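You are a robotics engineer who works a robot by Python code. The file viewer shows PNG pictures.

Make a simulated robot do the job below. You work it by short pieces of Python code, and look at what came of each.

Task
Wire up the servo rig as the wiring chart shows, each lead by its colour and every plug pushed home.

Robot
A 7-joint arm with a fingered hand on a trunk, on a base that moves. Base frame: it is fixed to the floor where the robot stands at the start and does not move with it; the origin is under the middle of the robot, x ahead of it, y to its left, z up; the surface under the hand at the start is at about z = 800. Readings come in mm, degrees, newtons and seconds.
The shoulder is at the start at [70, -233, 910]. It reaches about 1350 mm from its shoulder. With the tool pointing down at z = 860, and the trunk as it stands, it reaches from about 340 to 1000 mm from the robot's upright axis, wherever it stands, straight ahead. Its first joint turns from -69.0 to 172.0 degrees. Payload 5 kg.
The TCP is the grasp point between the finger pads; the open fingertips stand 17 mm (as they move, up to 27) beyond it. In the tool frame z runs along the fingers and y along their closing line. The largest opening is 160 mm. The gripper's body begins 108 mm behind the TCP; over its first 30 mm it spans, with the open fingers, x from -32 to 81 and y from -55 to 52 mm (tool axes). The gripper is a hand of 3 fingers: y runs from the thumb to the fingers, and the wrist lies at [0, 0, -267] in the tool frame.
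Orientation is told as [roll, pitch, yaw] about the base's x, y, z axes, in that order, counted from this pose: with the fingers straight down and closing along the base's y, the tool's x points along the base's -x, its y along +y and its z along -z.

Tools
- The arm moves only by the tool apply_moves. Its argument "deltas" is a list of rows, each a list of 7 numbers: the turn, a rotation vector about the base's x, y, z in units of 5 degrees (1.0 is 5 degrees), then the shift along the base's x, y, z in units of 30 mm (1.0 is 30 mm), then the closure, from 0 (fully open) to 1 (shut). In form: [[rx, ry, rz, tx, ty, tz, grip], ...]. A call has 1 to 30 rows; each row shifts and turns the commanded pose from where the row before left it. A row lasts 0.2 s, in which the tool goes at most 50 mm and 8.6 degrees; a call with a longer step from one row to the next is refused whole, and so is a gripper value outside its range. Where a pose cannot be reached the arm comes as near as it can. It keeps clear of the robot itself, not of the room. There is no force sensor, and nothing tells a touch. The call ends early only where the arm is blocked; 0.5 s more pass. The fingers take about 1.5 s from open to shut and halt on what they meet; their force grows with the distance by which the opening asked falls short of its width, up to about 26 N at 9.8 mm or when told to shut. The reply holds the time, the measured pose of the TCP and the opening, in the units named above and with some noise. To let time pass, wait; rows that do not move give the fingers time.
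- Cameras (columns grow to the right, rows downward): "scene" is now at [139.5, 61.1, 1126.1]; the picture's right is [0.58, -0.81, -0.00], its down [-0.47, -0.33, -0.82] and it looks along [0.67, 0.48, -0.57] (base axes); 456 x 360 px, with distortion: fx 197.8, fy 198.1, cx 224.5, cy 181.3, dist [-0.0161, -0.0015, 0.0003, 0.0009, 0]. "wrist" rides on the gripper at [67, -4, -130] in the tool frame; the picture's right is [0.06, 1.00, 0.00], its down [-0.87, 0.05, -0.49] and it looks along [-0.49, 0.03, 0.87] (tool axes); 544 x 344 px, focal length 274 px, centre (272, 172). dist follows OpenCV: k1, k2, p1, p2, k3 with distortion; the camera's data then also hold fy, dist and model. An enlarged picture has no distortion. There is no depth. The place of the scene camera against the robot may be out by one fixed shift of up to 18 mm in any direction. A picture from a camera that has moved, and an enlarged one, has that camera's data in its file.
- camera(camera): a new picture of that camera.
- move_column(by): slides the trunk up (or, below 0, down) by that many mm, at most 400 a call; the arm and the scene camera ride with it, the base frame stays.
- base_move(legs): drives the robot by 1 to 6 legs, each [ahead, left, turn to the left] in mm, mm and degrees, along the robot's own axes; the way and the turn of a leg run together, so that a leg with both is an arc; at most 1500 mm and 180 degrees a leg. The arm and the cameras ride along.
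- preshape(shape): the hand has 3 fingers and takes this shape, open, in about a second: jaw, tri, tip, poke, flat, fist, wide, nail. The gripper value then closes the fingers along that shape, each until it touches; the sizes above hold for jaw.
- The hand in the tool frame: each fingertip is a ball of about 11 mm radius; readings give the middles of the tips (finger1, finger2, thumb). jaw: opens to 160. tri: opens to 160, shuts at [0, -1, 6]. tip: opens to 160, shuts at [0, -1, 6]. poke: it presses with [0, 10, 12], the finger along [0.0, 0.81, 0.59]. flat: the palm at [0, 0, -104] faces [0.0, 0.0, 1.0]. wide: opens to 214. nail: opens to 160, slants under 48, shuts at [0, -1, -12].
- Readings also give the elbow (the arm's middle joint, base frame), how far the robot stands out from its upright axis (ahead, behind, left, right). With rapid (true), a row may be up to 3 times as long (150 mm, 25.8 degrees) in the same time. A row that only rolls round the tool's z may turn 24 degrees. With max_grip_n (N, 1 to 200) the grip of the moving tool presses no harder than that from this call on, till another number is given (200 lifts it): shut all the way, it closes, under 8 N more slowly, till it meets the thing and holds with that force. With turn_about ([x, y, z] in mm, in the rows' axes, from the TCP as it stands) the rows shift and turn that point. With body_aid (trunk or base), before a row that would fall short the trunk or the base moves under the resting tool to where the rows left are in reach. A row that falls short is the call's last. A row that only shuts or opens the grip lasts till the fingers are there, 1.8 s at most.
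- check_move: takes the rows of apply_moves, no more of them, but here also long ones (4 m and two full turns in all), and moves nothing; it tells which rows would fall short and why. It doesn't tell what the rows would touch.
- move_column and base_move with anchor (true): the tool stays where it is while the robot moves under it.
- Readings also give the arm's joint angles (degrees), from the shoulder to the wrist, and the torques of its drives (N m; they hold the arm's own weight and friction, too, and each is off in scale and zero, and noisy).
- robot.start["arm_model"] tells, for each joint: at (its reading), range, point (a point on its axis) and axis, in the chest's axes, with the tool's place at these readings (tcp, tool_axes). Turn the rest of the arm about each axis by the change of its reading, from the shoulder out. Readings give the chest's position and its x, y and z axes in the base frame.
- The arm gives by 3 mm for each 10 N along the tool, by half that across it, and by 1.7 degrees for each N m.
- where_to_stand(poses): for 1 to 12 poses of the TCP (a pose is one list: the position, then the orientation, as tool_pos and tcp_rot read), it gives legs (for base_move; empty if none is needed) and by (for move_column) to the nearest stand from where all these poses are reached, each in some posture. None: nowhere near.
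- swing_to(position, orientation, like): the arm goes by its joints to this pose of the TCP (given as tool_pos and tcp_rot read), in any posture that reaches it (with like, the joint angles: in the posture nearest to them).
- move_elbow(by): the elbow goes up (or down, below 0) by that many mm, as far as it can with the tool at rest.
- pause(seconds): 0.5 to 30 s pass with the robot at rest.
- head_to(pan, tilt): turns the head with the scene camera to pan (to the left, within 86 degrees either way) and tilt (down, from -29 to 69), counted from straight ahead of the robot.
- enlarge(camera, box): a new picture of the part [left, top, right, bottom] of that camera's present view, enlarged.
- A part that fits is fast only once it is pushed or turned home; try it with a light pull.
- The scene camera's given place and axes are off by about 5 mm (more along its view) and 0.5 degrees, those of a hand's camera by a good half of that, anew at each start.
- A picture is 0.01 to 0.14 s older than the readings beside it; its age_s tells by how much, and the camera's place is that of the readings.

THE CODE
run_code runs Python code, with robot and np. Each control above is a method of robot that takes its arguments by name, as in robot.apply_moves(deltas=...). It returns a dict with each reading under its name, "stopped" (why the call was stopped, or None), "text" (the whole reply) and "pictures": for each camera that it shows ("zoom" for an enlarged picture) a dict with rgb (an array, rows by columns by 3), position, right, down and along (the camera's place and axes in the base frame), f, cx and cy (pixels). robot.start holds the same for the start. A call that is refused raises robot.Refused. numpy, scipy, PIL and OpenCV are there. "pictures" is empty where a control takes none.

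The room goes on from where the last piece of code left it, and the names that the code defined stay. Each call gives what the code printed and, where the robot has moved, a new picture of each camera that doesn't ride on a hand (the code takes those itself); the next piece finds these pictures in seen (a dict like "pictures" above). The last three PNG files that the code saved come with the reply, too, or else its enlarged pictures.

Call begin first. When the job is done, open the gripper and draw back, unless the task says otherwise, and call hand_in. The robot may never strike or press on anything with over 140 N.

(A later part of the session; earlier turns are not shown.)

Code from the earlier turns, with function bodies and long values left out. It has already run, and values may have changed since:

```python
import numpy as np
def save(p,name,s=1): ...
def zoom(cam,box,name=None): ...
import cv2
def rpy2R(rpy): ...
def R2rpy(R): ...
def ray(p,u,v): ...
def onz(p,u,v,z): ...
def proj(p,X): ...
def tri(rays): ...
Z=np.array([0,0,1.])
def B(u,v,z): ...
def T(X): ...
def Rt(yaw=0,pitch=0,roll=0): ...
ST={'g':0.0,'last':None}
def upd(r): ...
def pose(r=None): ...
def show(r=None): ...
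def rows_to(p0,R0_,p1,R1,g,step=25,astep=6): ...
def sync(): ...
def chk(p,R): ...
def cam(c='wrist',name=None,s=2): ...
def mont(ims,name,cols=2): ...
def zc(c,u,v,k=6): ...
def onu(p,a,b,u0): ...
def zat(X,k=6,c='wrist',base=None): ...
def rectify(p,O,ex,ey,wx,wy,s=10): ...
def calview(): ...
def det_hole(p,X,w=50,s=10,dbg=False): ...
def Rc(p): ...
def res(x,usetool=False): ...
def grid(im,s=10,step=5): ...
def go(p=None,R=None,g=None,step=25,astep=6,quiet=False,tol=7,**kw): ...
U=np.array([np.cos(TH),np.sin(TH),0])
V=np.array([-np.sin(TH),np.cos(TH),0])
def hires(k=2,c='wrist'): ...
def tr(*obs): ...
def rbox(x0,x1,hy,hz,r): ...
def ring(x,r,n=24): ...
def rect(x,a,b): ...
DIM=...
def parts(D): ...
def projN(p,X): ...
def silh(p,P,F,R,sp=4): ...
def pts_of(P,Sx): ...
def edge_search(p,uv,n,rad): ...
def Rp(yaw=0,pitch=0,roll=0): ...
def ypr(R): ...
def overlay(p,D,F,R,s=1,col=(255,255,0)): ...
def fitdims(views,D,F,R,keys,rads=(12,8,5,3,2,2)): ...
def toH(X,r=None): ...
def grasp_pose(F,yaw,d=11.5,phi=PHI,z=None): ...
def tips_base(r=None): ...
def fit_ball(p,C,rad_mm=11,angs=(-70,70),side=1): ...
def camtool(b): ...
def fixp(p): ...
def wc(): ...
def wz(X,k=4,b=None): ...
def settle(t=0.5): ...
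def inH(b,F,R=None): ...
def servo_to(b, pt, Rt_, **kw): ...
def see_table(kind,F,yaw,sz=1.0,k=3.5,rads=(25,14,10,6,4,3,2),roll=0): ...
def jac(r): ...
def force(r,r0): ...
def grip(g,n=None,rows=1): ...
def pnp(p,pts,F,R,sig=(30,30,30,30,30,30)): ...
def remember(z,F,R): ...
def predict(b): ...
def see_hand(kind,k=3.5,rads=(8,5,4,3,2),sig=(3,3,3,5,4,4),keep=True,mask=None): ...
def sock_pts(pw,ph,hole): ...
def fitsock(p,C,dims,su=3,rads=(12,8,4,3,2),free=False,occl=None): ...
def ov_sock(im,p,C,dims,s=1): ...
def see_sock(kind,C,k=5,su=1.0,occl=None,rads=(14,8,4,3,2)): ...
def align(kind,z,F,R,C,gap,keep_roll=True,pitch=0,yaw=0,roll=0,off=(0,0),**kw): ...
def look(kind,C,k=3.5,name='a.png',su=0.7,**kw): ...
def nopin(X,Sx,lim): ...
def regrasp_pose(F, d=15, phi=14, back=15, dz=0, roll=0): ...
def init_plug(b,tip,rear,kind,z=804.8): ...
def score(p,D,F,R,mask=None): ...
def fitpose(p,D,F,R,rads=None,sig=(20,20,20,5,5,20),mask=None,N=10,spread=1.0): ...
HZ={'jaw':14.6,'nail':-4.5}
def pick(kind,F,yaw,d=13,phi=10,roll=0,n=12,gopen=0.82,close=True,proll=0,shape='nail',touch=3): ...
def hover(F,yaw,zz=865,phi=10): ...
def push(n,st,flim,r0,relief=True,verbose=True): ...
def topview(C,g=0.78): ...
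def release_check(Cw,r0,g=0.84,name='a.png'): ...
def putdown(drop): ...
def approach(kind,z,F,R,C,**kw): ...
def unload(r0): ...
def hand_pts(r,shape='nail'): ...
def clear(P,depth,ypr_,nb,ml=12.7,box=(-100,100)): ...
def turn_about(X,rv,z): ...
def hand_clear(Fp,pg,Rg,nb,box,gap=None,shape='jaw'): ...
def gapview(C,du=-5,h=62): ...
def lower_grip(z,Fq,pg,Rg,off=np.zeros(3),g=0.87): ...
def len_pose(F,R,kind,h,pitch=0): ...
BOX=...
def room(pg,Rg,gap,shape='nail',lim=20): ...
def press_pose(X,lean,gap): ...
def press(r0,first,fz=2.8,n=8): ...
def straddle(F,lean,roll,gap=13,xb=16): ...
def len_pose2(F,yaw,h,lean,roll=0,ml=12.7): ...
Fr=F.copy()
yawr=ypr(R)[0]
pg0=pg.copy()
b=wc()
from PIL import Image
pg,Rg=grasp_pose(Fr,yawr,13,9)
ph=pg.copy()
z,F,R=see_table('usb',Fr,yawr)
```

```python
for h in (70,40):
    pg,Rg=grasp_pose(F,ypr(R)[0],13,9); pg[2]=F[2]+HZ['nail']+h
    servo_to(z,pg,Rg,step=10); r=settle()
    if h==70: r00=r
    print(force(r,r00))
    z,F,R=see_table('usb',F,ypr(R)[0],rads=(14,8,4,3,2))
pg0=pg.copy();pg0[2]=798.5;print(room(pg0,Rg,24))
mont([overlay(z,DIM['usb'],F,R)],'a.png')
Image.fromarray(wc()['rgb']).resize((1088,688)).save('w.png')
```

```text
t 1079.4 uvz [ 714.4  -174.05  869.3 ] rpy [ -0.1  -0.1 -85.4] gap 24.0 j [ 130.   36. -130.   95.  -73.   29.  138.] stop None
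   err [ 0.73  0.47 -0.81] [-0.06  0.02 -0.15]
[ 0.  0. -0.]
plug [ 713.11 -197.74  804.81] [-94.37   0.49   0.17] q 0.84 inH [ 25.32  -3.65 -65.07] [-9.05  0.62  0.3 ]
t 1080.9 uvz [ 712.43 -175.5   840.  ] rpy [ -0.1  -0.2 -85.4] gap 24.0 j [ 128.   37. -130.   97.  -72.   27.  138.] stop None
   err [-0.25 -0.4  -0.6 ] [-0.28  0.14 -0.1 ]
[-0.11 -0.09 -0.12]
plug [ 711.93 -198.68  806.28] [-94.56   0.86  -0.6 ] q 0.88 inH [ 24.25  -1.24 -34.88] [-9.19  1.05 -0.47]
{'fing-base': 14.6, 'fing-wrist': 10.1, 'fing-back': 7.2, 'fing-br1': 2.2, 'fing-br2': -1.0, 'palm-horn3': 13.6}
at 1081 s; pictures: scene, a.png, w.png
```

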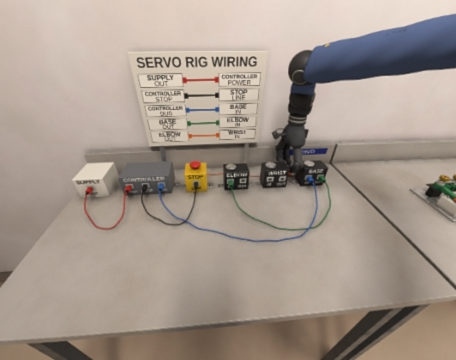

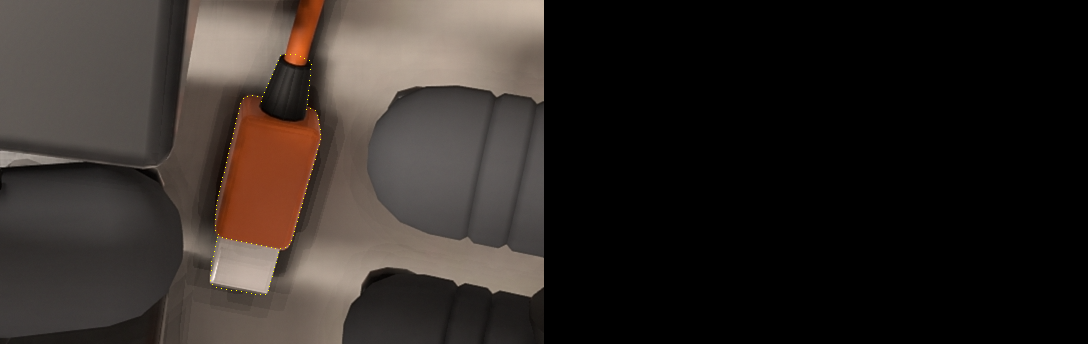

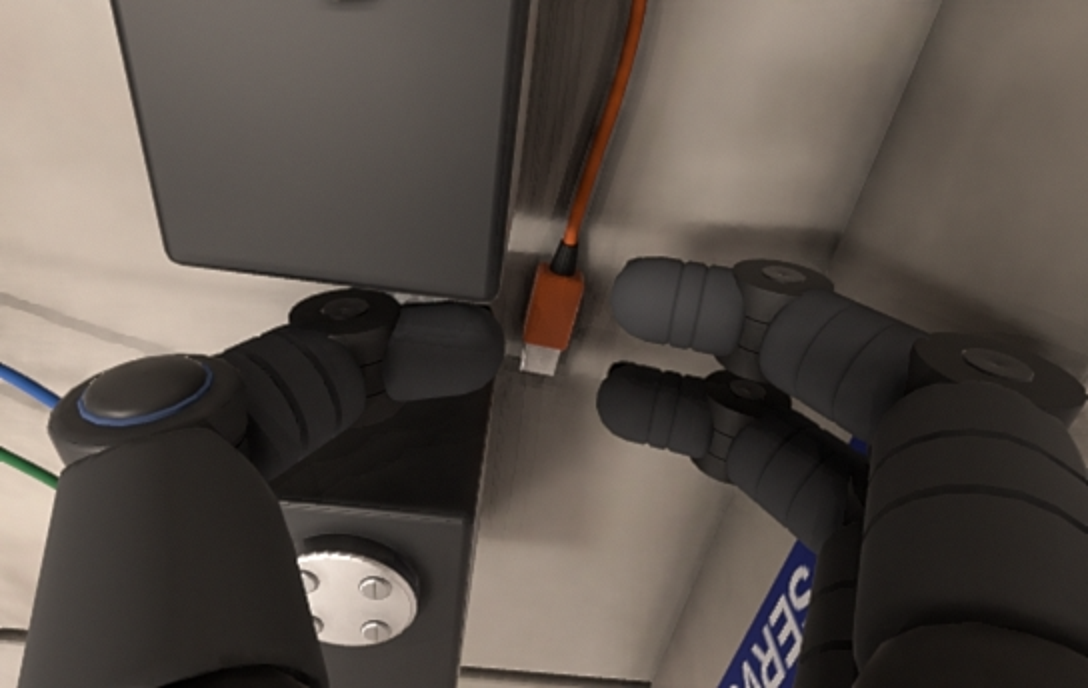

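```python
z,F,R=pick('usb',F,ypr(R)[0],phi=9,d=13,gopen=0.845)
show()
```

```text
plug [ 711.96 -198.43  806.26] [-94.27   3.31  -0.37] q 0.95 inH [ 23.99  -1.2  -34.9 ] [-8.9   3.5  -0.24]
plug [ 713.26 -198.74  806.83] [-94.26   3.11  -0.04] q 0.95 inH [ 25.12  -3.07 -19.84] [-8.9   3.28 -0.39]
plug [ 712.53 -199.42  805.87] [-94.35   2.45  -0.01] q 0.95 inH [25.55 -2.87  0.14] [-8.94  2.13  0.28]
  F [-0.01 -0.03  0.55]
  F [ 0.27 -0.39  0.46]
  F [0.04 0.05 0.52]
  F [ 0.09 -0.84  2.21]
  F [-0.64 -0.86  4.45]
plug [ 711.87 -199.55  805.46] [-94.35   2.53  -0.06] q 0.94 inH [24.22 -2.81  7.01] [-8.97  2.55 -0.08]
gap 8.3 [[15.2, 12.0, -11.8], [-15.1, 13.6, -12.1], [0.2, -17.1, -14.4]]
[1.25 0.32 3.23]
plug [ 712.05 -199.88  806.79] [-92.98   2.71  -1.74] q 0.68 inH [24.66 -3.36  8.13] [-7.64  2.66 -1.9 ]
t 1091.5 uvz [ 712.53 -175.85  797.9 ] rpy [  0.2   0.1 -85.4] gap 8.3 j [ 125.   37. -131.   98.  -69.   24.  140.] stop None
at 1092 s; pictures: scene, a.png
```

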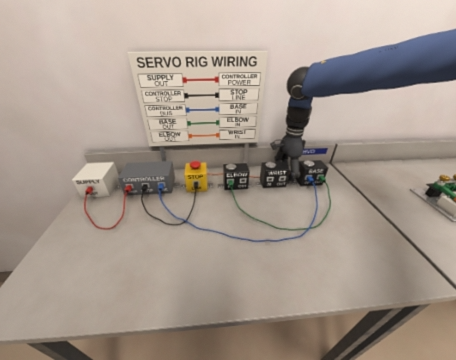

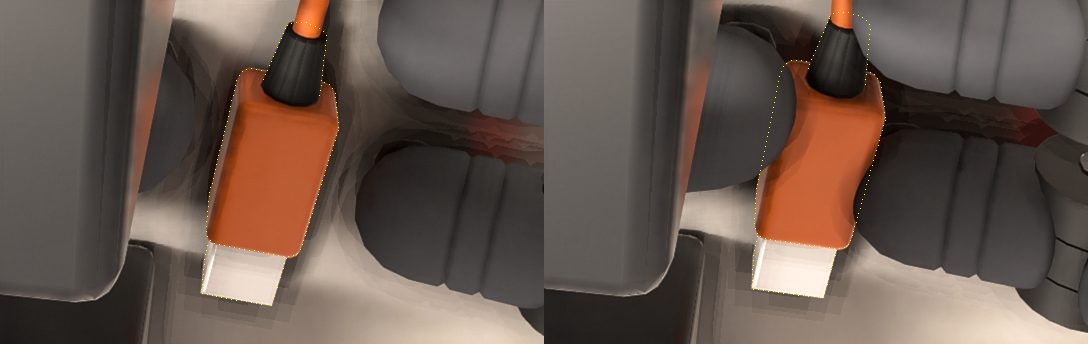

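```python
go(ST['p']+20*Z,step=4); r0=settle()
z,F,R=see_hand('usb',3.5,rads=(14,8,5,3,2),sig=(4,4,2,10,4,6)); o1=overlay(z,DIM['usb'],F,R)
go(ST['p']+90*Z,step=12); r=settle(); print(force(r,r0))
z,F,R=see_hand('usb',3.5,rads=(14,8,5,3,2),sig=(4,4,2,10,4,6))
mont([o1,overlay(z,DIM['usb'],F,R)],'a.png')
Image.fromarray(wc()['rgb']).resize((1088,688)).save('w.png')
```

```text
t 1093.0 uvz [ 713.45 -174.68  817.3 ] rpy [  0.2   0.1 -85.4] gap 7.5 j [ 126.   37. -130.   97.  -70.   26.  139.] stop None
   err [-0.29  0.32 -0.19] [ 0.02 -0.06 -0.36]
plug [ 712.32 -200.09  825.03] [-93.22   2.78  -1.37] q 0.68 inH [24.83 -3.3   7.64] [-7.85  2.81 -1.54]
t 1098.7 uvz [ 713.32 -176.33  907.7 ] rpy [  0.2   0.1 -85.4] gap 7.4 j [ 132.   36. -130.   94.  -76.   31.  136.] stop None
   err [-0.42 -1.32  0.21] [ 0.02 -0.06 -0.36]
[-0.74  0.29  0.54]
plug [ 712.56 -200.32  914.32] [-93.32   2.38  -2.03] q 0.61 inH [25.47 -3.44  6.63] [-8.    2.41 -2.15]
at 1099 s; pictures: scene, a.png, w.png
```

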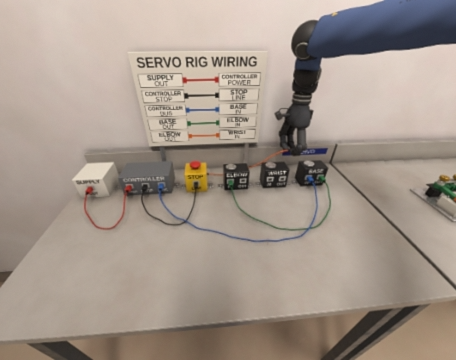

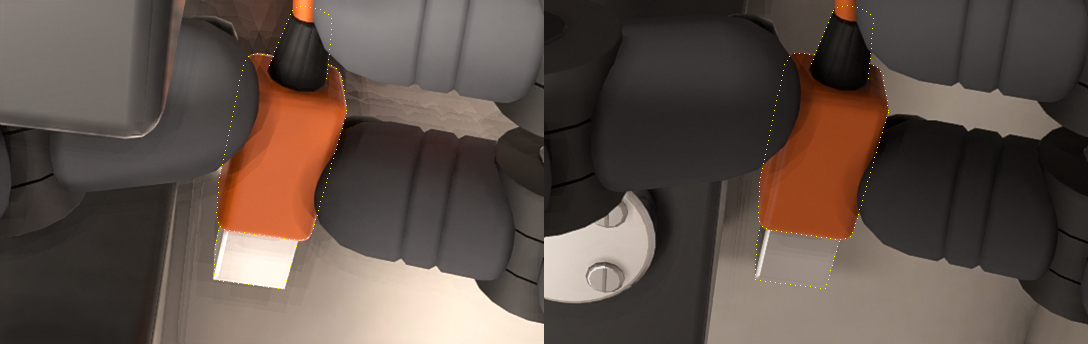

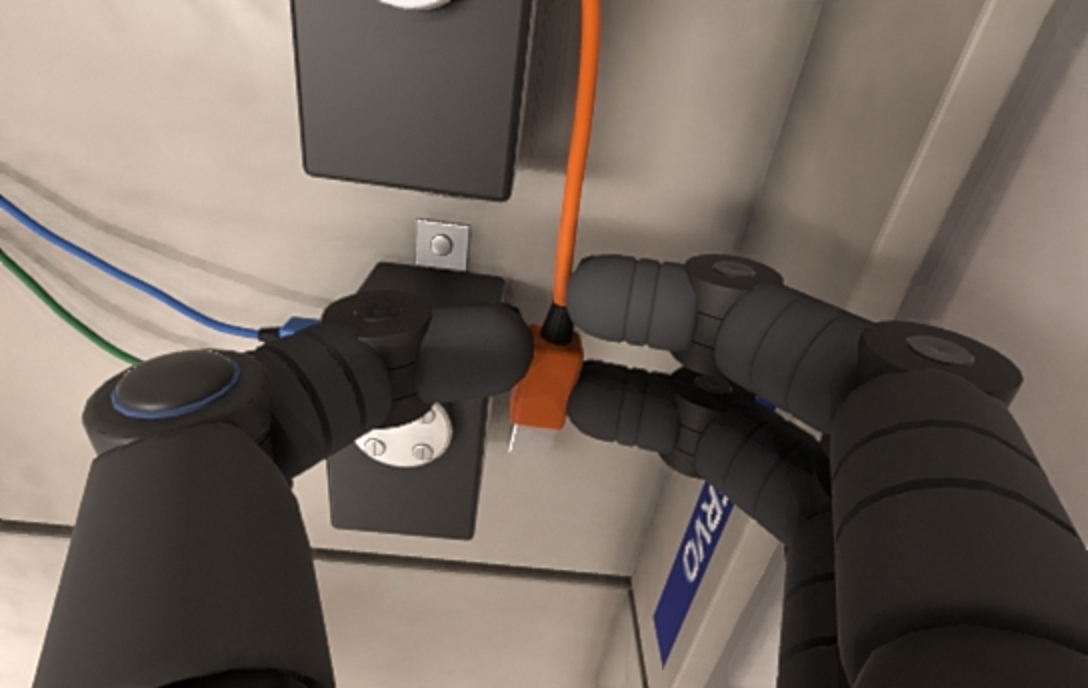

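```python
go(ST['p']+B(18,0,60),step=12); r=settle(); print(force(r,r0))
go(ST['p']+110*Z,step=12); r=settle(); print(force(r,r0))
z,F,R=see_hand('usb',3.5,rads=(14,8,5,3,2),sig=(4,4,2,10,4,6))
mont([overlay(z,DIM['usb'],F,R)],'a.png')
Image.fromarray(wc()['rgb']).resize((1088,688)).save('w.png')
zz=zat(B(730,-20,880),3,'scene'); Image.fromarray(zz['rgb']).resize((912,720)).save('s.png')
```

```text
t 1100.9 uvz [ 730.59 -174.54  969.1 ] rpy [  0.1   0.  -85.4] gap 7.3 j [ 136.   32. -133.   89.  -77.   38.  132.] stop None
   err [-1.15  0.46  1.61] [-0.09  0.03 -0.36]
[-0.77  0.91  0.9 ]
t 1103.9 uvz [ 732.99 -175.56 1079.  ] rpy [  0.1   0.  -85.4] gap 7.3 j [ 145.   24. -142.   82.  -78.   50.  125.] stop None
   err [ 1.25 -0.56  1.51] [-0.09  0.03 -0.36]
[-2.07  2.77  0.53]
plug [ 729.59 -200.97 1083.89] [-93.61   2.26  -1.95] q 0.63 inH [25.54 -3.49  6.54] [-8.21  2.26 -2.07]
at 1104 s; pictures: scene, a.png, w.png, s.png
```

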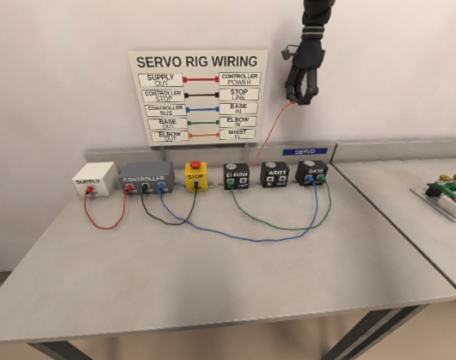

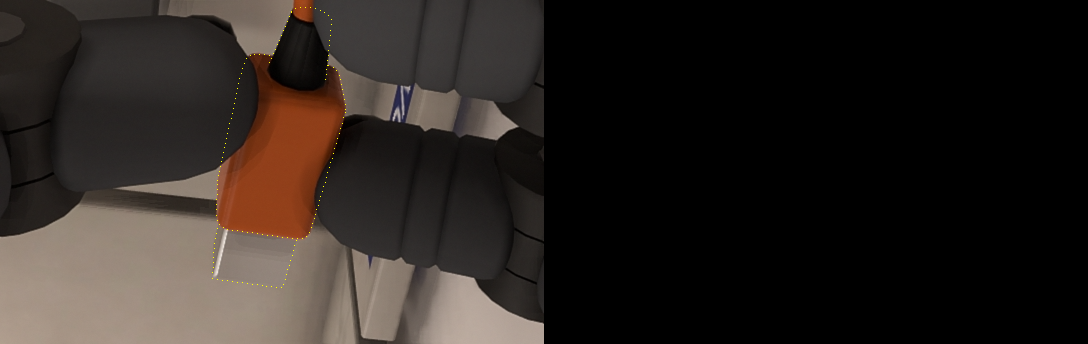

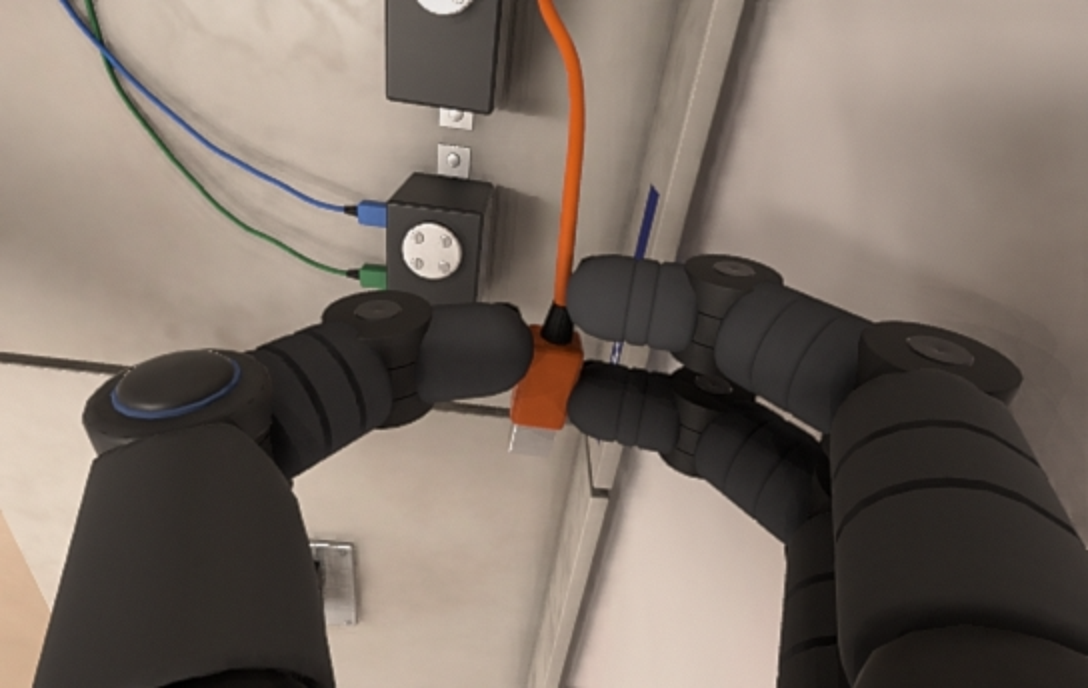

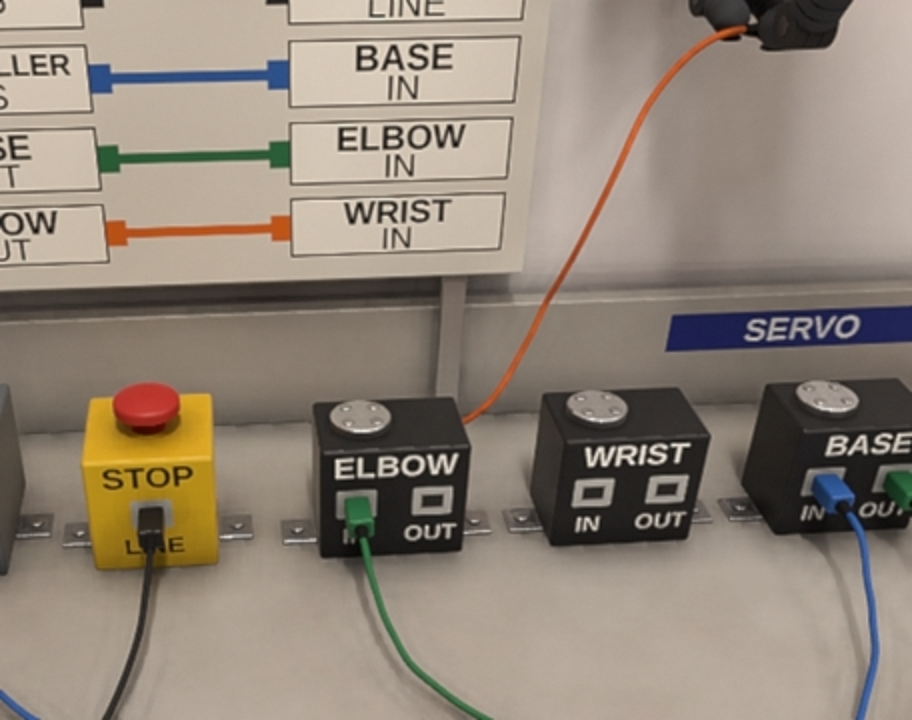

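```python
r0=settle()
r=upd(robot.move_column(by=110)); sync(); r=settle(); show(); print(force(r,r0))
zz=zat(B(730,-120,930),2.2,'scene'); Image.fromarray(zz['rgb']).resize((912,720)).save('s.png')
```

```text
t 1107.9 uvz [ 731.56 -175.72 1187.7 ] rpy [  0.1   0.  -85.4] gap 6.8 j [ 145.   24. -142.   82.  -77.   50.  125.] stop None
[ 0.15 -0.39 -0.53]
at 1108 s; pictures: scene, s.png
```

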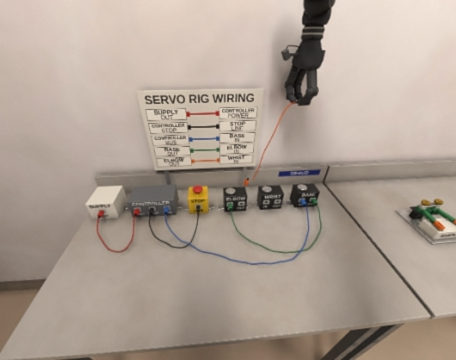

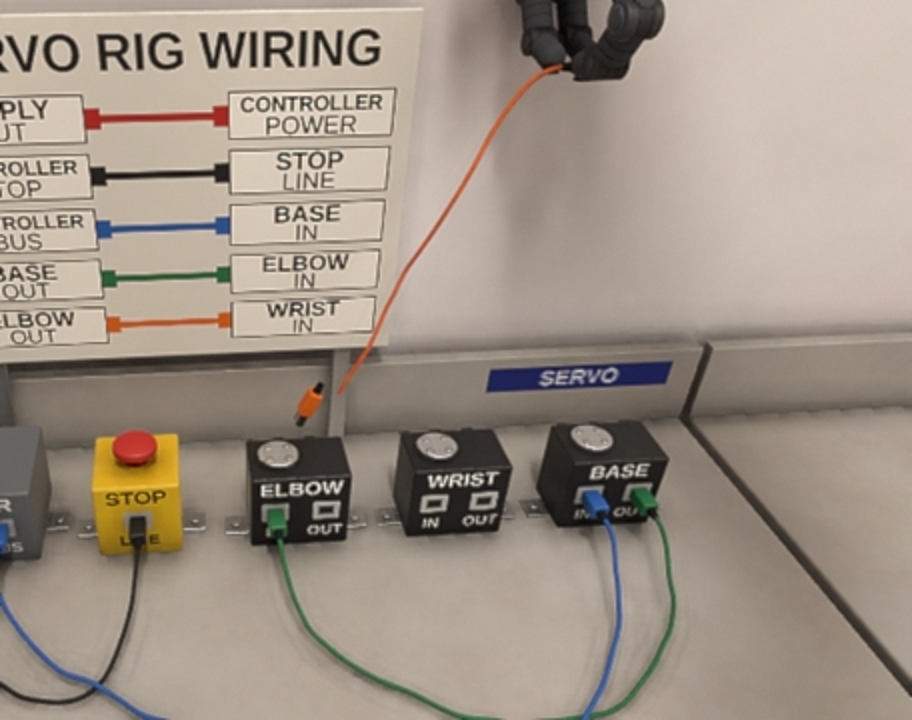

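```python
ims=[]
for i in range(4):
    robot.pause(seconds=1.0)
    zz=zat(B(730,-90,880),3.5,'scene'); ims.append(zz['rgb'])
Image.fromarray(np.vstack([np.hstack(ims[:2]),np.hstack(ims[2:])])).save('s.png')
print(ims[0].shape)
```

```text
(360, 456, 3)
at 1116 s; pictures: scene, s.png
```

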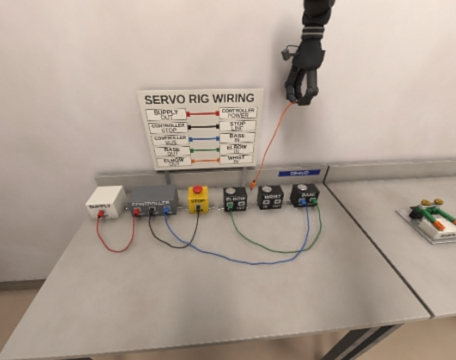

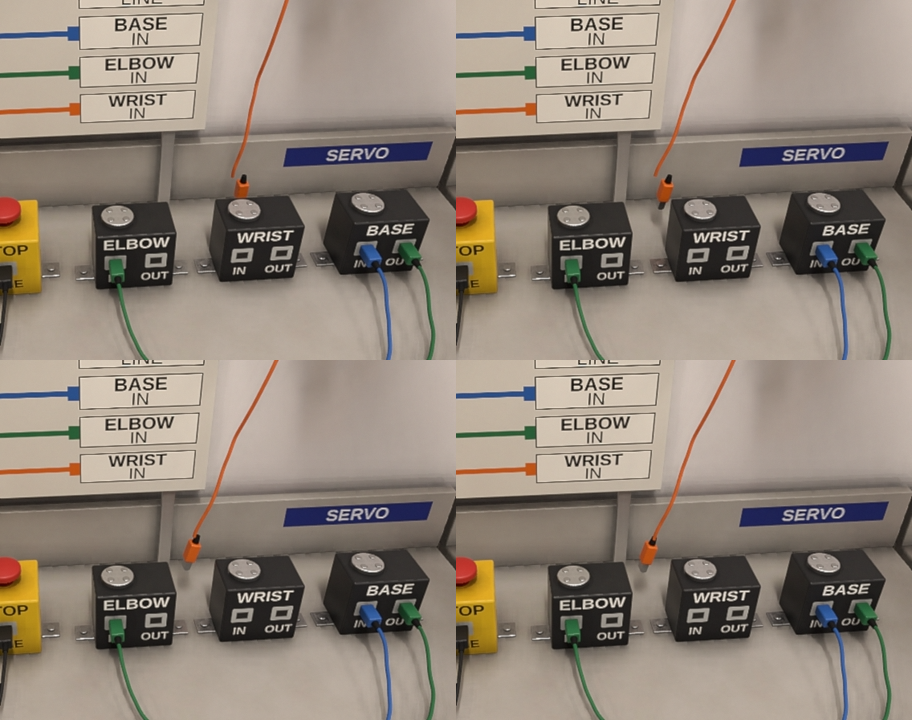

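```python
r=upd(robot.move_column(by=120)); sync(); robot.pause(seconds=8); r=settle(); show()
z,F,R=see_hand('usb',3.5,rads=(14,8,5,3,2),sig=(4,4,2,10,4,6))
mont([overlay(z,DIM['usb'],F,R)],'a.png')
ims=[]
for i in range(2):
    robot.pause(seconds=0.7)
    zz=zat(B(730,-100,940),4,'scene'); ims.append(zz['rgb'])
Image.fromarray(np.hstack(ims[:2])).save('s.png')
print(r['text'])
```

```text
t 1130.5 uvz [ 731.57 -174.45 1306.9 ] rpy [  0.1   0.  -85.4] gap 6.8 j [ 145.   24. -142.   82.  -78.   50.  125.] stop None
plug [ 731.9  -200.73 1315.15] [-93.98   0.84  -2.4 ] q 0.64 inH [25.65 -3.61  6.96] [-8.6   0.86 -2.58]
time: 1130.5
tool_pos: [749.0, 68.0, 1306.9]
tcp_rot: [0.1, 0.0, -66.8]
finger_gap: 6.8
shape: nail
fingertips: [[15.2, 12.0, -11.8], [-15.1, 13.6, -12.1], [0.2, -17.7, -13.0]]
joint angles: [144.9, 24.4, -141.8, 81.7, -77.6, 50.1, 125.0]
joint torques: [44.04, -7.77, 10.51, -12.36, 0.13, 0.12, 0.1]
elbow: [379.4, -193.1, 1668.7]
trunk travel left (down, up): [-650.0, 290.0]
robot x, y, heading: [-132.5, 102.5, 18.6]
stands out: [908.0, 280.0, 280.0, 550.0]
chest position: [-127.0, 101.4, 1259.0]
chest axes: [[0.9491, 0.3148, -0.0044], [-0.3148, 0.9492, 0.0036], [0.0054, -0.0021, 1.0]]
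head pan, tilt: [-4.9, 35.0]
at 1136 s; pictures: scene, a.png, s.png
```

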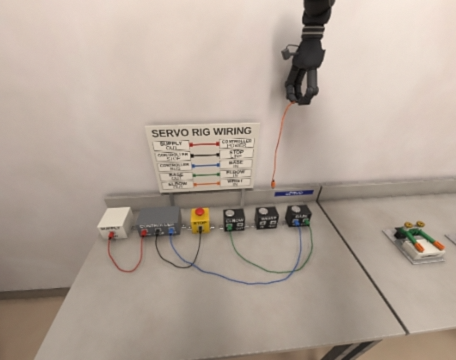

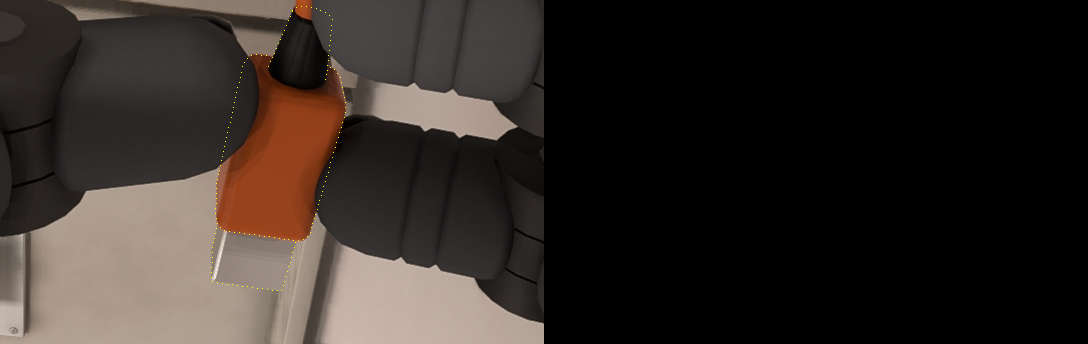

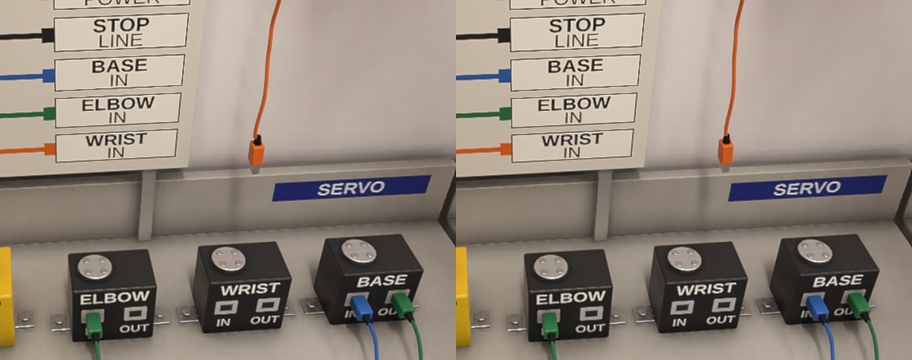

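```python
def tmap(u0=220,u1=700,v0=-400,v1=400,s=1.3,k=2.0,zz=801,c=None):
    zc_=zat(B((u0+u1)/2-20,(v0+v1)/2,zz),k,'scene') if c is None else c
    us=np.arange(u1,u0,-1/s); vs=np.arange(v1,v0,-1/s)
    VV,UU=np.meshgrid(vs,us); P=UU[...,None]*U+VV[...,None]*V+zz*Z
    uv=projN(zc_,P.reshape(-1,3)).reshape(P.shape[0],P.shape[1],2).astype(np.float32)-0.5
    im=cv2.remap(zc_['rgb'],uv[...,0],uv[...,1],cv2.INTER_CUBIC)
    for u_ in range(int(np.ceil(u0/50))*50,u1,50):
        y=int((u1-u_)*s); cv2.line(im,(0,y),(12,y),(255,255,0),1); cv2.putText(im,str(u_),(14,y+4),0,0.4,(255,255,0),1)
        for v_ in range(int(np.ceil(v0/50))*50,v1,50): cv2.circle(im,(int((v1-v_)*s),y),1,(255,255,0),-1)
    for v_ in range(int(np.ceil(v0/50))*50,v1,50):
        x=int((v1-v_)*s); cv2.putText(im,str(v_),(x-14,12),0,0.4,(255,255,0),1)
    return im
Image.fromarray(tmap()).save('m.png')
zz=zat(B(730,-120,1100),2.2,'scene'); Image.fromarray(zz['rgb']).resize((912,720)).save('s.png')
im=zz['rgb'].astype(int); m=(im[...,0]-im[...,2]>70)&(im[...,0]-im[...,1]>45)
pts=[]
for y in range(0,360,8):
    xs=np.where(m[y])[0]; xs=xs[xs>200]
    if len(xs): pts.append(T(onu(zz,xs.mean()+.5,y+.5,735))); print(y,xs.min(),xs.max(),pts[-1])
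```

```text
56 273 275 [ 735.   -168.1  1309.94]
64 261 264 [ 735.   -152.2  1298.59]
72 256 258 [ 735.   -145.66 1286.77]
80 252 254 [ 735.   -141.43 1274.66]
88 249 251 [ 735.   -138.75 1262.26]
96 246 249 [ 735.   -136.85 1249.56]
104 245 247 [ 735.   -136.57 1236.54]
112 243 245 [ 735.   -135.45 1223.27]
120 241 243 [ 735.  -134.3 1209.7]
128 240 241 [ 735.   -133.98 1195.8 ]
136 238 239 [ 735.   -132.79 1181.62]
144 236 237 [ 735.   -131.57 1167.11]
152 234 234 [ 735.   -129.43 1152.31]
160 231 232 [ 735.   -127.24 1137.18]
168 229 230 [ 735.   -125.91 1121.64]
176 228 229 [ 735.   -126.4  1105.64]
184 227 228 [ 735.   -126.9  1089.24]
192 226 227 [ 735.   -127.42 1072.44]
200 226 227 [ 735.   -129.86 1055.1 ]
208 225 226 [ 735.   -130.43 1037.43]
216 223 223 [ 735.   -128.05 1019.49]
224 221 221 [ 735.   -126.62 1001.02]
232 215 221 [ 735.   -123.12  982.21]
240 214 221 [ 735.   -124.65  962.56]
at 1140 s; pictures: m.png, s.png
```

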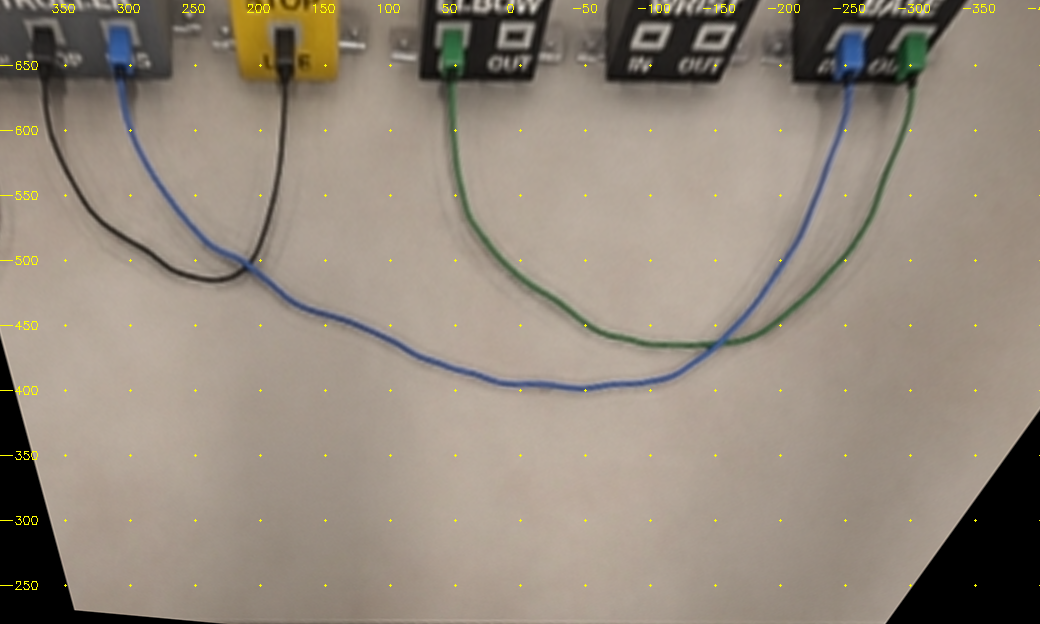

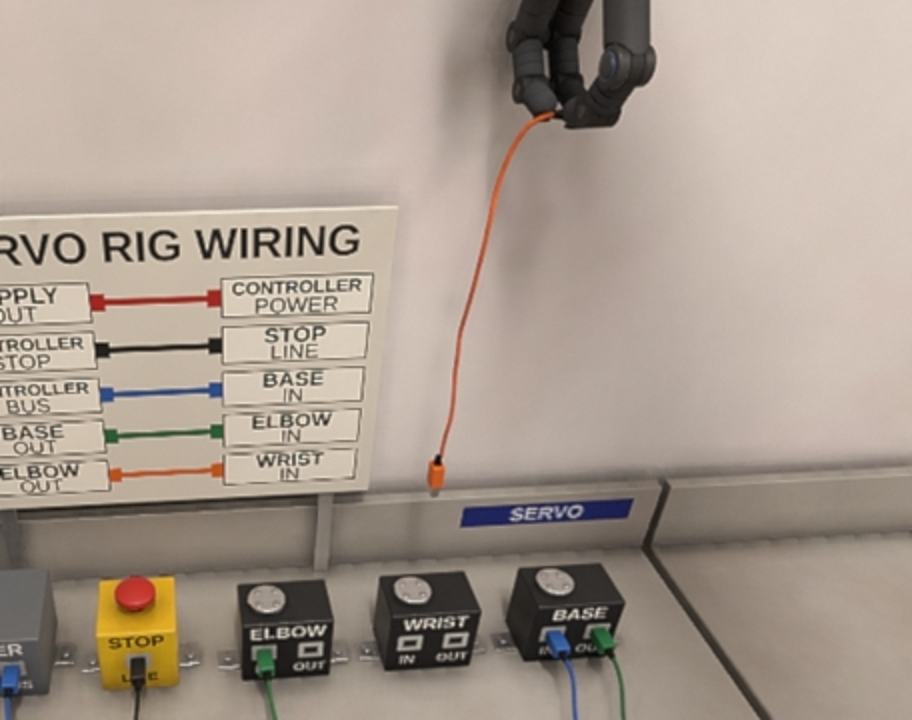

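```python
go(B(560,-175,1307),step=12)
r=upd(robot.base_move(legs=[[-83,-54,0]])); sync(); r=settle(); show()
print(r['text'])
pt=B(345,60,1307)
print(chk(pt,Rt(-22)))
```

```text
t 1146.3 uvz [ 562.48 -174.95 1308.  ] rpy [  0.2   0.  -85.4] gap 6.8 j [ 156.   37. -136.  108.  -79.   46.  139.] stop None
   err [2.48 0.05 1.  ] [ 0.01 -0.1   0.  ]
t 1149.2 uvz [ 481.75 -226.7  1307.4 ] rpy [  0.2   0.  -85.3] gap 6.8 j [ 156.   38. -136.  108.  -80.   46.  139.] stop None
time: 1149.2
tool_pos: [528.9, -61.2, 1307.4]
tcp_rot: [0.2, 0.0, -66.7]
finger_gap: 6.8
shape: nail
fingertips: [[15.2, 12.0, -11.8], [-15.1, 13.6, -12.1], [0.2, -17.7, -13.0]]
joint angles: [156.0, 37.5, -135.7, 107.6, -79.5, 45.7, 138.7]
joint torques: [31.52, -14.54, 12.36, -12.22, 0.02, 0.01, 0.03]
elbow: [251.1, -407.2, 1671.8]
trunk travel left (down, up): [-650.0, 290.0]
robot x, y, heading: [-194.0, 28.4, 18.3]
stands out: [738.0, 280.0, 280.0, 661.0]
chest position: [-188.0, 23.9, 1259.7]
chest axes: [[0.9486, 0.3163, -0.0033], [-0.3163, 0.9486, 0.0042], [0.0045, -0.0029, 1.0]]
head pan, tilt: [-4.9, 35.0]
every row is in reach
fingertips at the last pose, as now bent (base frame): [[293.0, 179.0, 1320.0], [323.0, 179.0, 1320.0], [306.0, 149.0, 1321.0]]
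at 1149 s; pictures: scene
```

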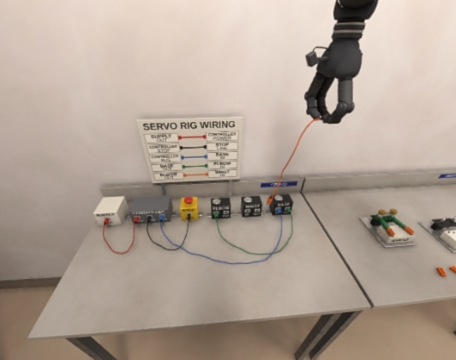

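```python
go(B(350,60,1307),Rt(-22),step=12,astep=3)
robot.pause(seconds=8); settle()
ims=[]
b=cam('scene')
for i in range(6):
    zz=zat(B(312,80,965),6,'scene'); ims.append(zz['rgb']); robot.pause(seconds=0.6)
Image.fromarray(np.vstack([np.hstack(ims[:3]),np.hstack(ims[3:])])).save('s.png')
Image.fromarray(wc()['rgb']).resize((1088,688)).save('w.png')
```

```text
t 1158.2 uvz [ 348.91   58.57 1309.6 ] rpy [  0.   -0.1 -22.1] gap 7.0 j [ 152.   24. -112.  120.  -65.   51.  118.] stop None
   err [-1.09 -1.43  2.6 ] [-0.04 -0.09 -0.1 ]
at 1172 s; pictures: scene, s.png, w.png
```

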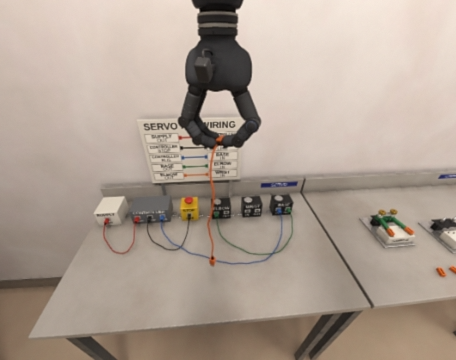

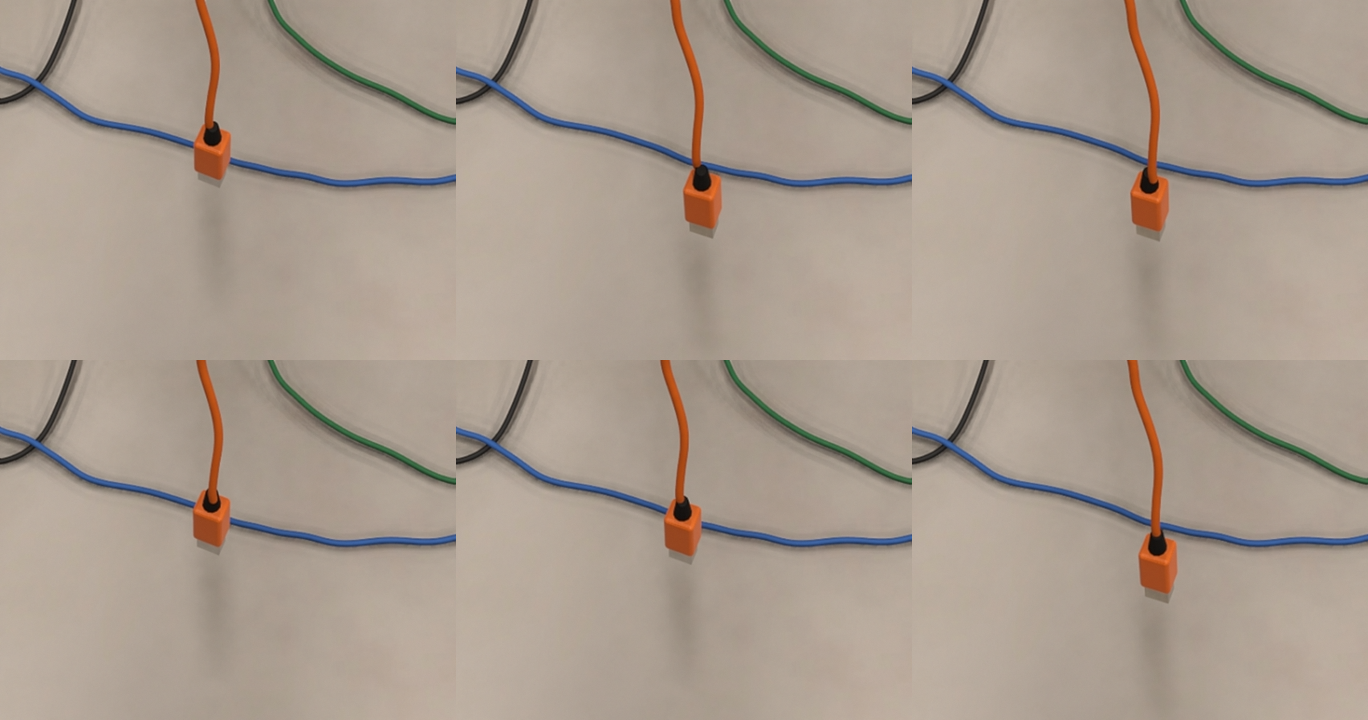

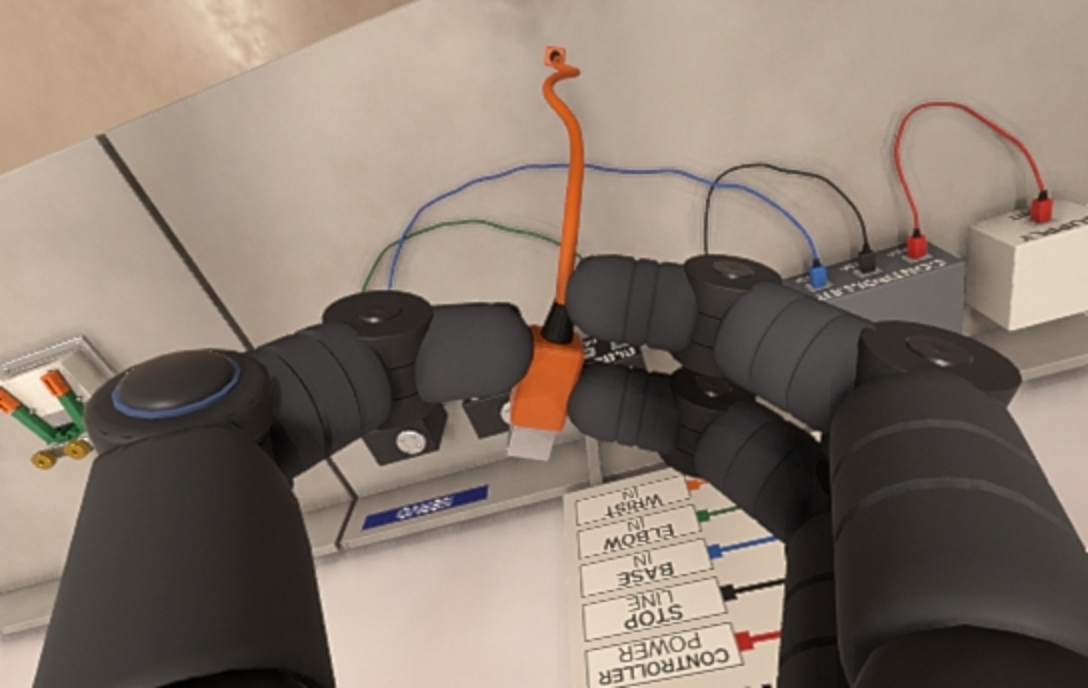

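```python
r=upd(robot.move_column(by=-120)); sync(); robot.pause(seconds=10); settle(); show()
bw=wc(); zz=wz(B(310,80,840),5,bw); im=zz['rgb']
s1=zat(B(312,80,830),6,'scene')
Image.fromarray(np.hstack([im,cv2.resize(s1['rgb'],(436,344))])).save('s.png')
m=(s1['rgb'][...,0].astype(int)-s1['rgb'][...,2]>80); ys,xs=np.where(m); y1=ys.max(); print(y1,xs[ys>y1-15].mean(), T(onu(s1,xs[ys>y1-15].mean(),y1,305)))
```

```text
t 1188.8 uvz [ 349.44   58.6  1188.5 ] rpy [  0.1   0.  -22.2] gap 7.0 j [ 152.   24. -112.  120.  -65.   51.  118.] stop None
194 233.732782369146 [305.    78.33 830.42]
at 1189 s; pictures: scene, s.png
```

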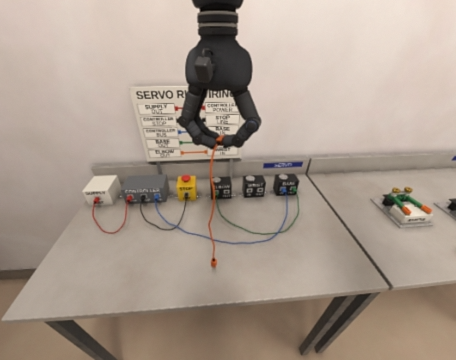

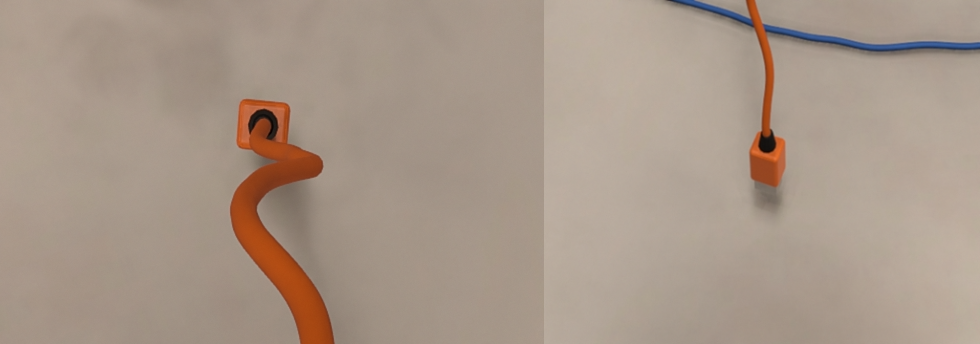

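```python
go(ST['p']-21*Z,step=4); robot.pause(seconds=0.5)
P0=B(307,79,799); p=ST['p'].copy(); d=T(p-P0); print(d,np.linalg.norm(d))
rad0=np.linalg.norm(d); el0=np.degrees(np.arctan2(d[2],np.hypot(d[0],d[1])))
az=np.radians(-25)
ims=[]
for el,rad in [(78,rad0+1),(73,rad0+1),(68,rad0),(63,rad0-2),(57,rad0-6),(50,rad0-10)]:
    e=np.radians(el); go(P0+rad*(np.cos(e)*(np.cos(az)*U+np.sin(az)*V)+np.sin(e)*Z),step=7,quiet=True)
    ims.append(zat(B(320,72,810),6,'scene')['rgb'])
show()
Image.fromarray(np.vstack([np.hstack(ims[:3]),np.hstack(ims[3:])])).save('s.png')
```

```text
t 1193.0 uvz [ 349.86   59.2  1166.5 ] rpy [  0.1   0.  -22.2] gap 7.0 j [ 150.   25. -111.  122.  -65.   49.  120.] stop None
   err [ 0.54  0.66 -1.2 ] [0. 0. 0.]
[ 42.32 -20.46 368.7 ] 371.6840830173405
t 1203.4 uvz [ 517.61  -18.88 1074.2 ] rpy [  0.1  -0.2 -22.2] gap 7.0 j [ 142.   24. -126.  110.  -64.   39.  102.] stop None
at 1203 s; pictures: scene, s.png
```

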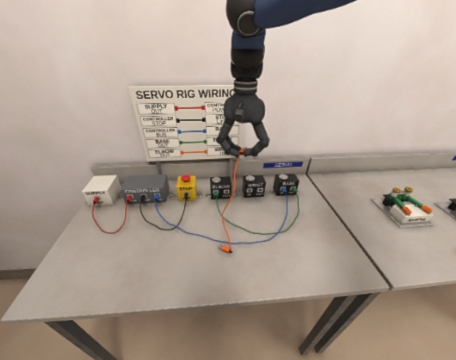

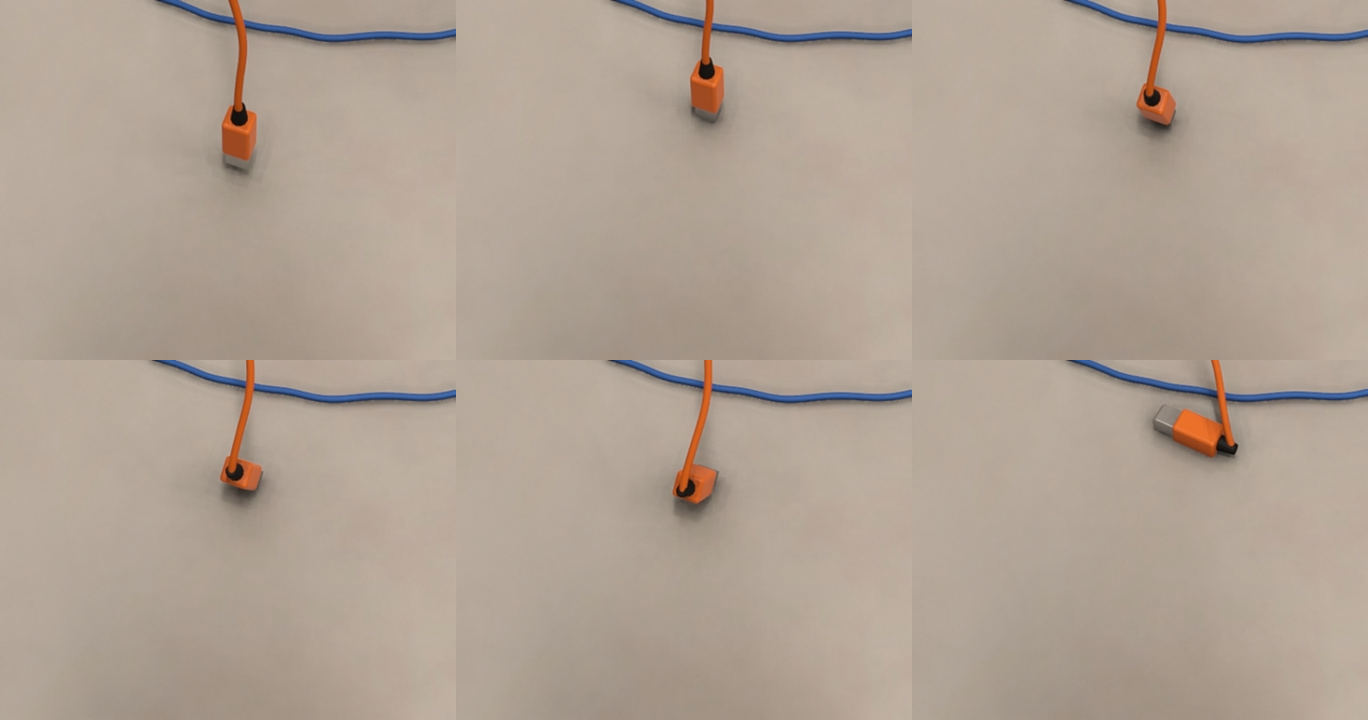

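```python
s1=zat(B(378,45,805),6,'scene')
Image.fromarray(s1['rgb']).resize((912,720),Image.BICUBIC).save('s.png')
Image.fromarray(wc()['rgb']).resize((1088,688)).save('w.png')
```

```text
at 1203 s; pictures: s.png, w.png
```

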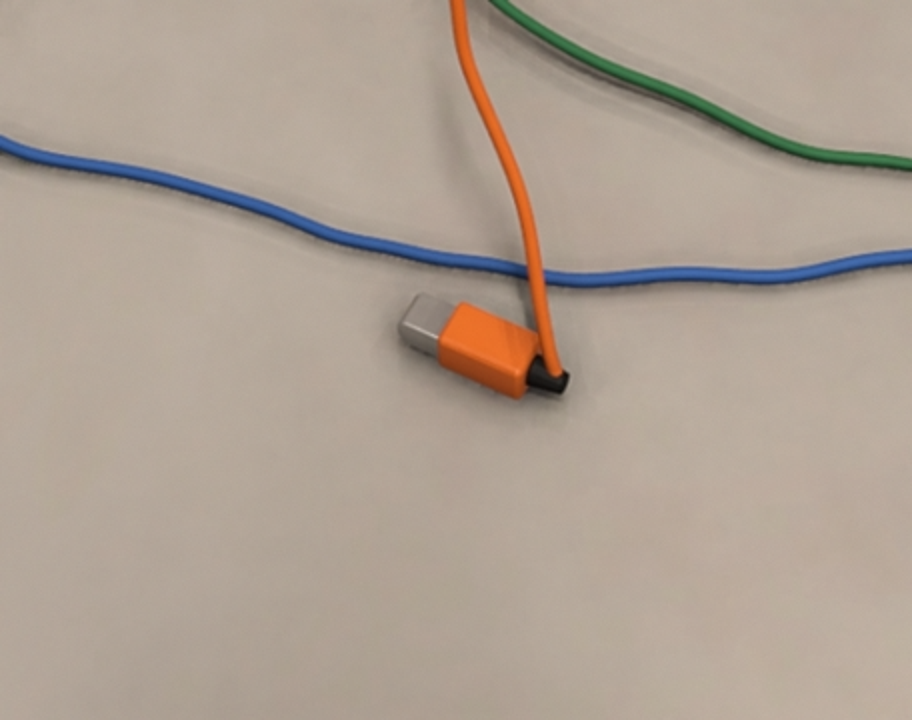

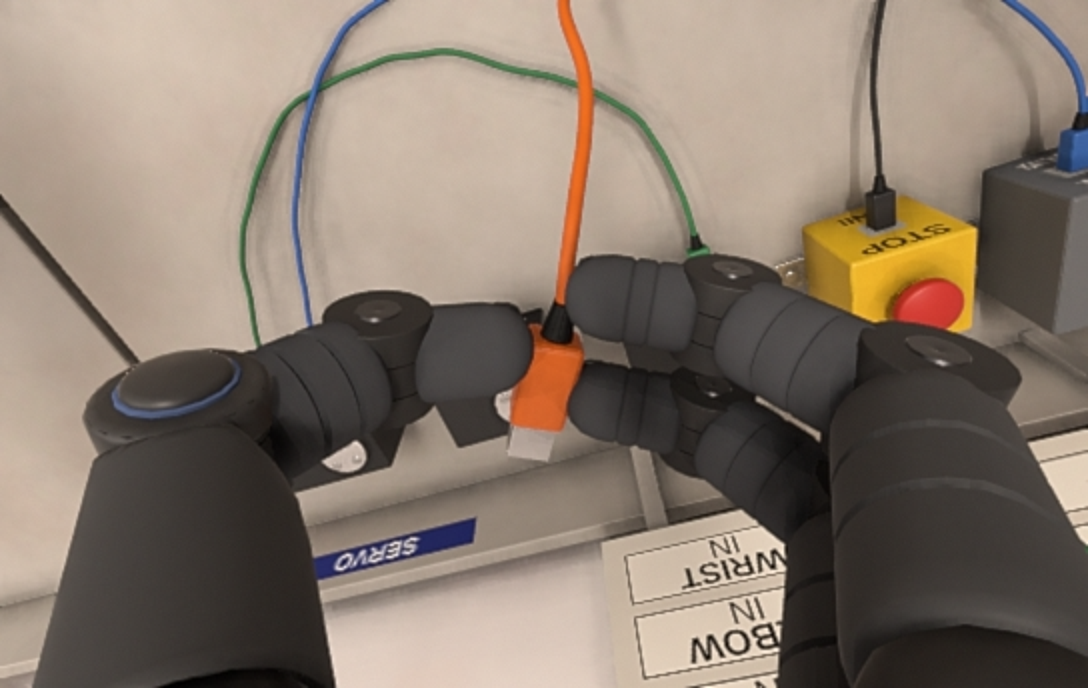

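```python
def whichroll(s1,tip,rear,zz=805):
    F0,y0=init_plug(s1,tip,rear,'usb',zz); out=[];res_=[]
    for ro in (0,90):
        F1,R1,q=fitpose(s1,DIM['usb'],F0,Rp(y0,0,ro),sig=(20,20,3,1,1,20),rads=(14,8,4,3,2))
        print(ro,T(F1),ypr(R1),q); out.append(overlay(s1,DIM['usb'],F1,R1,2)); res_.append((F1,R1,q))
        c=projN(s1,F1[None])[0]*2
    x,y=int(c[0]),int(c[1]); x=max(x,150);y=max(y,120)
    Image.fromarray(np.hstack([cv2.resize(o[y-120:y+120,x-150:x+150],None,fx=2,fy=2) for o in out])).save('a.png'); return res_
rr=whichroll(s1,(410/2,315/2),(567/2,383/2))
```

```text
len 47.79705162829956 yaw 58.006599731007775
0 [389.66  47.56 802.81] [57.22 -0.01 -0.01] 0.8235294117647058
90 [388.21  47.64 804.61] [57.94 -0.88 90.17] 0.8470588235294118
at 1203 s; pictures: a.png
```

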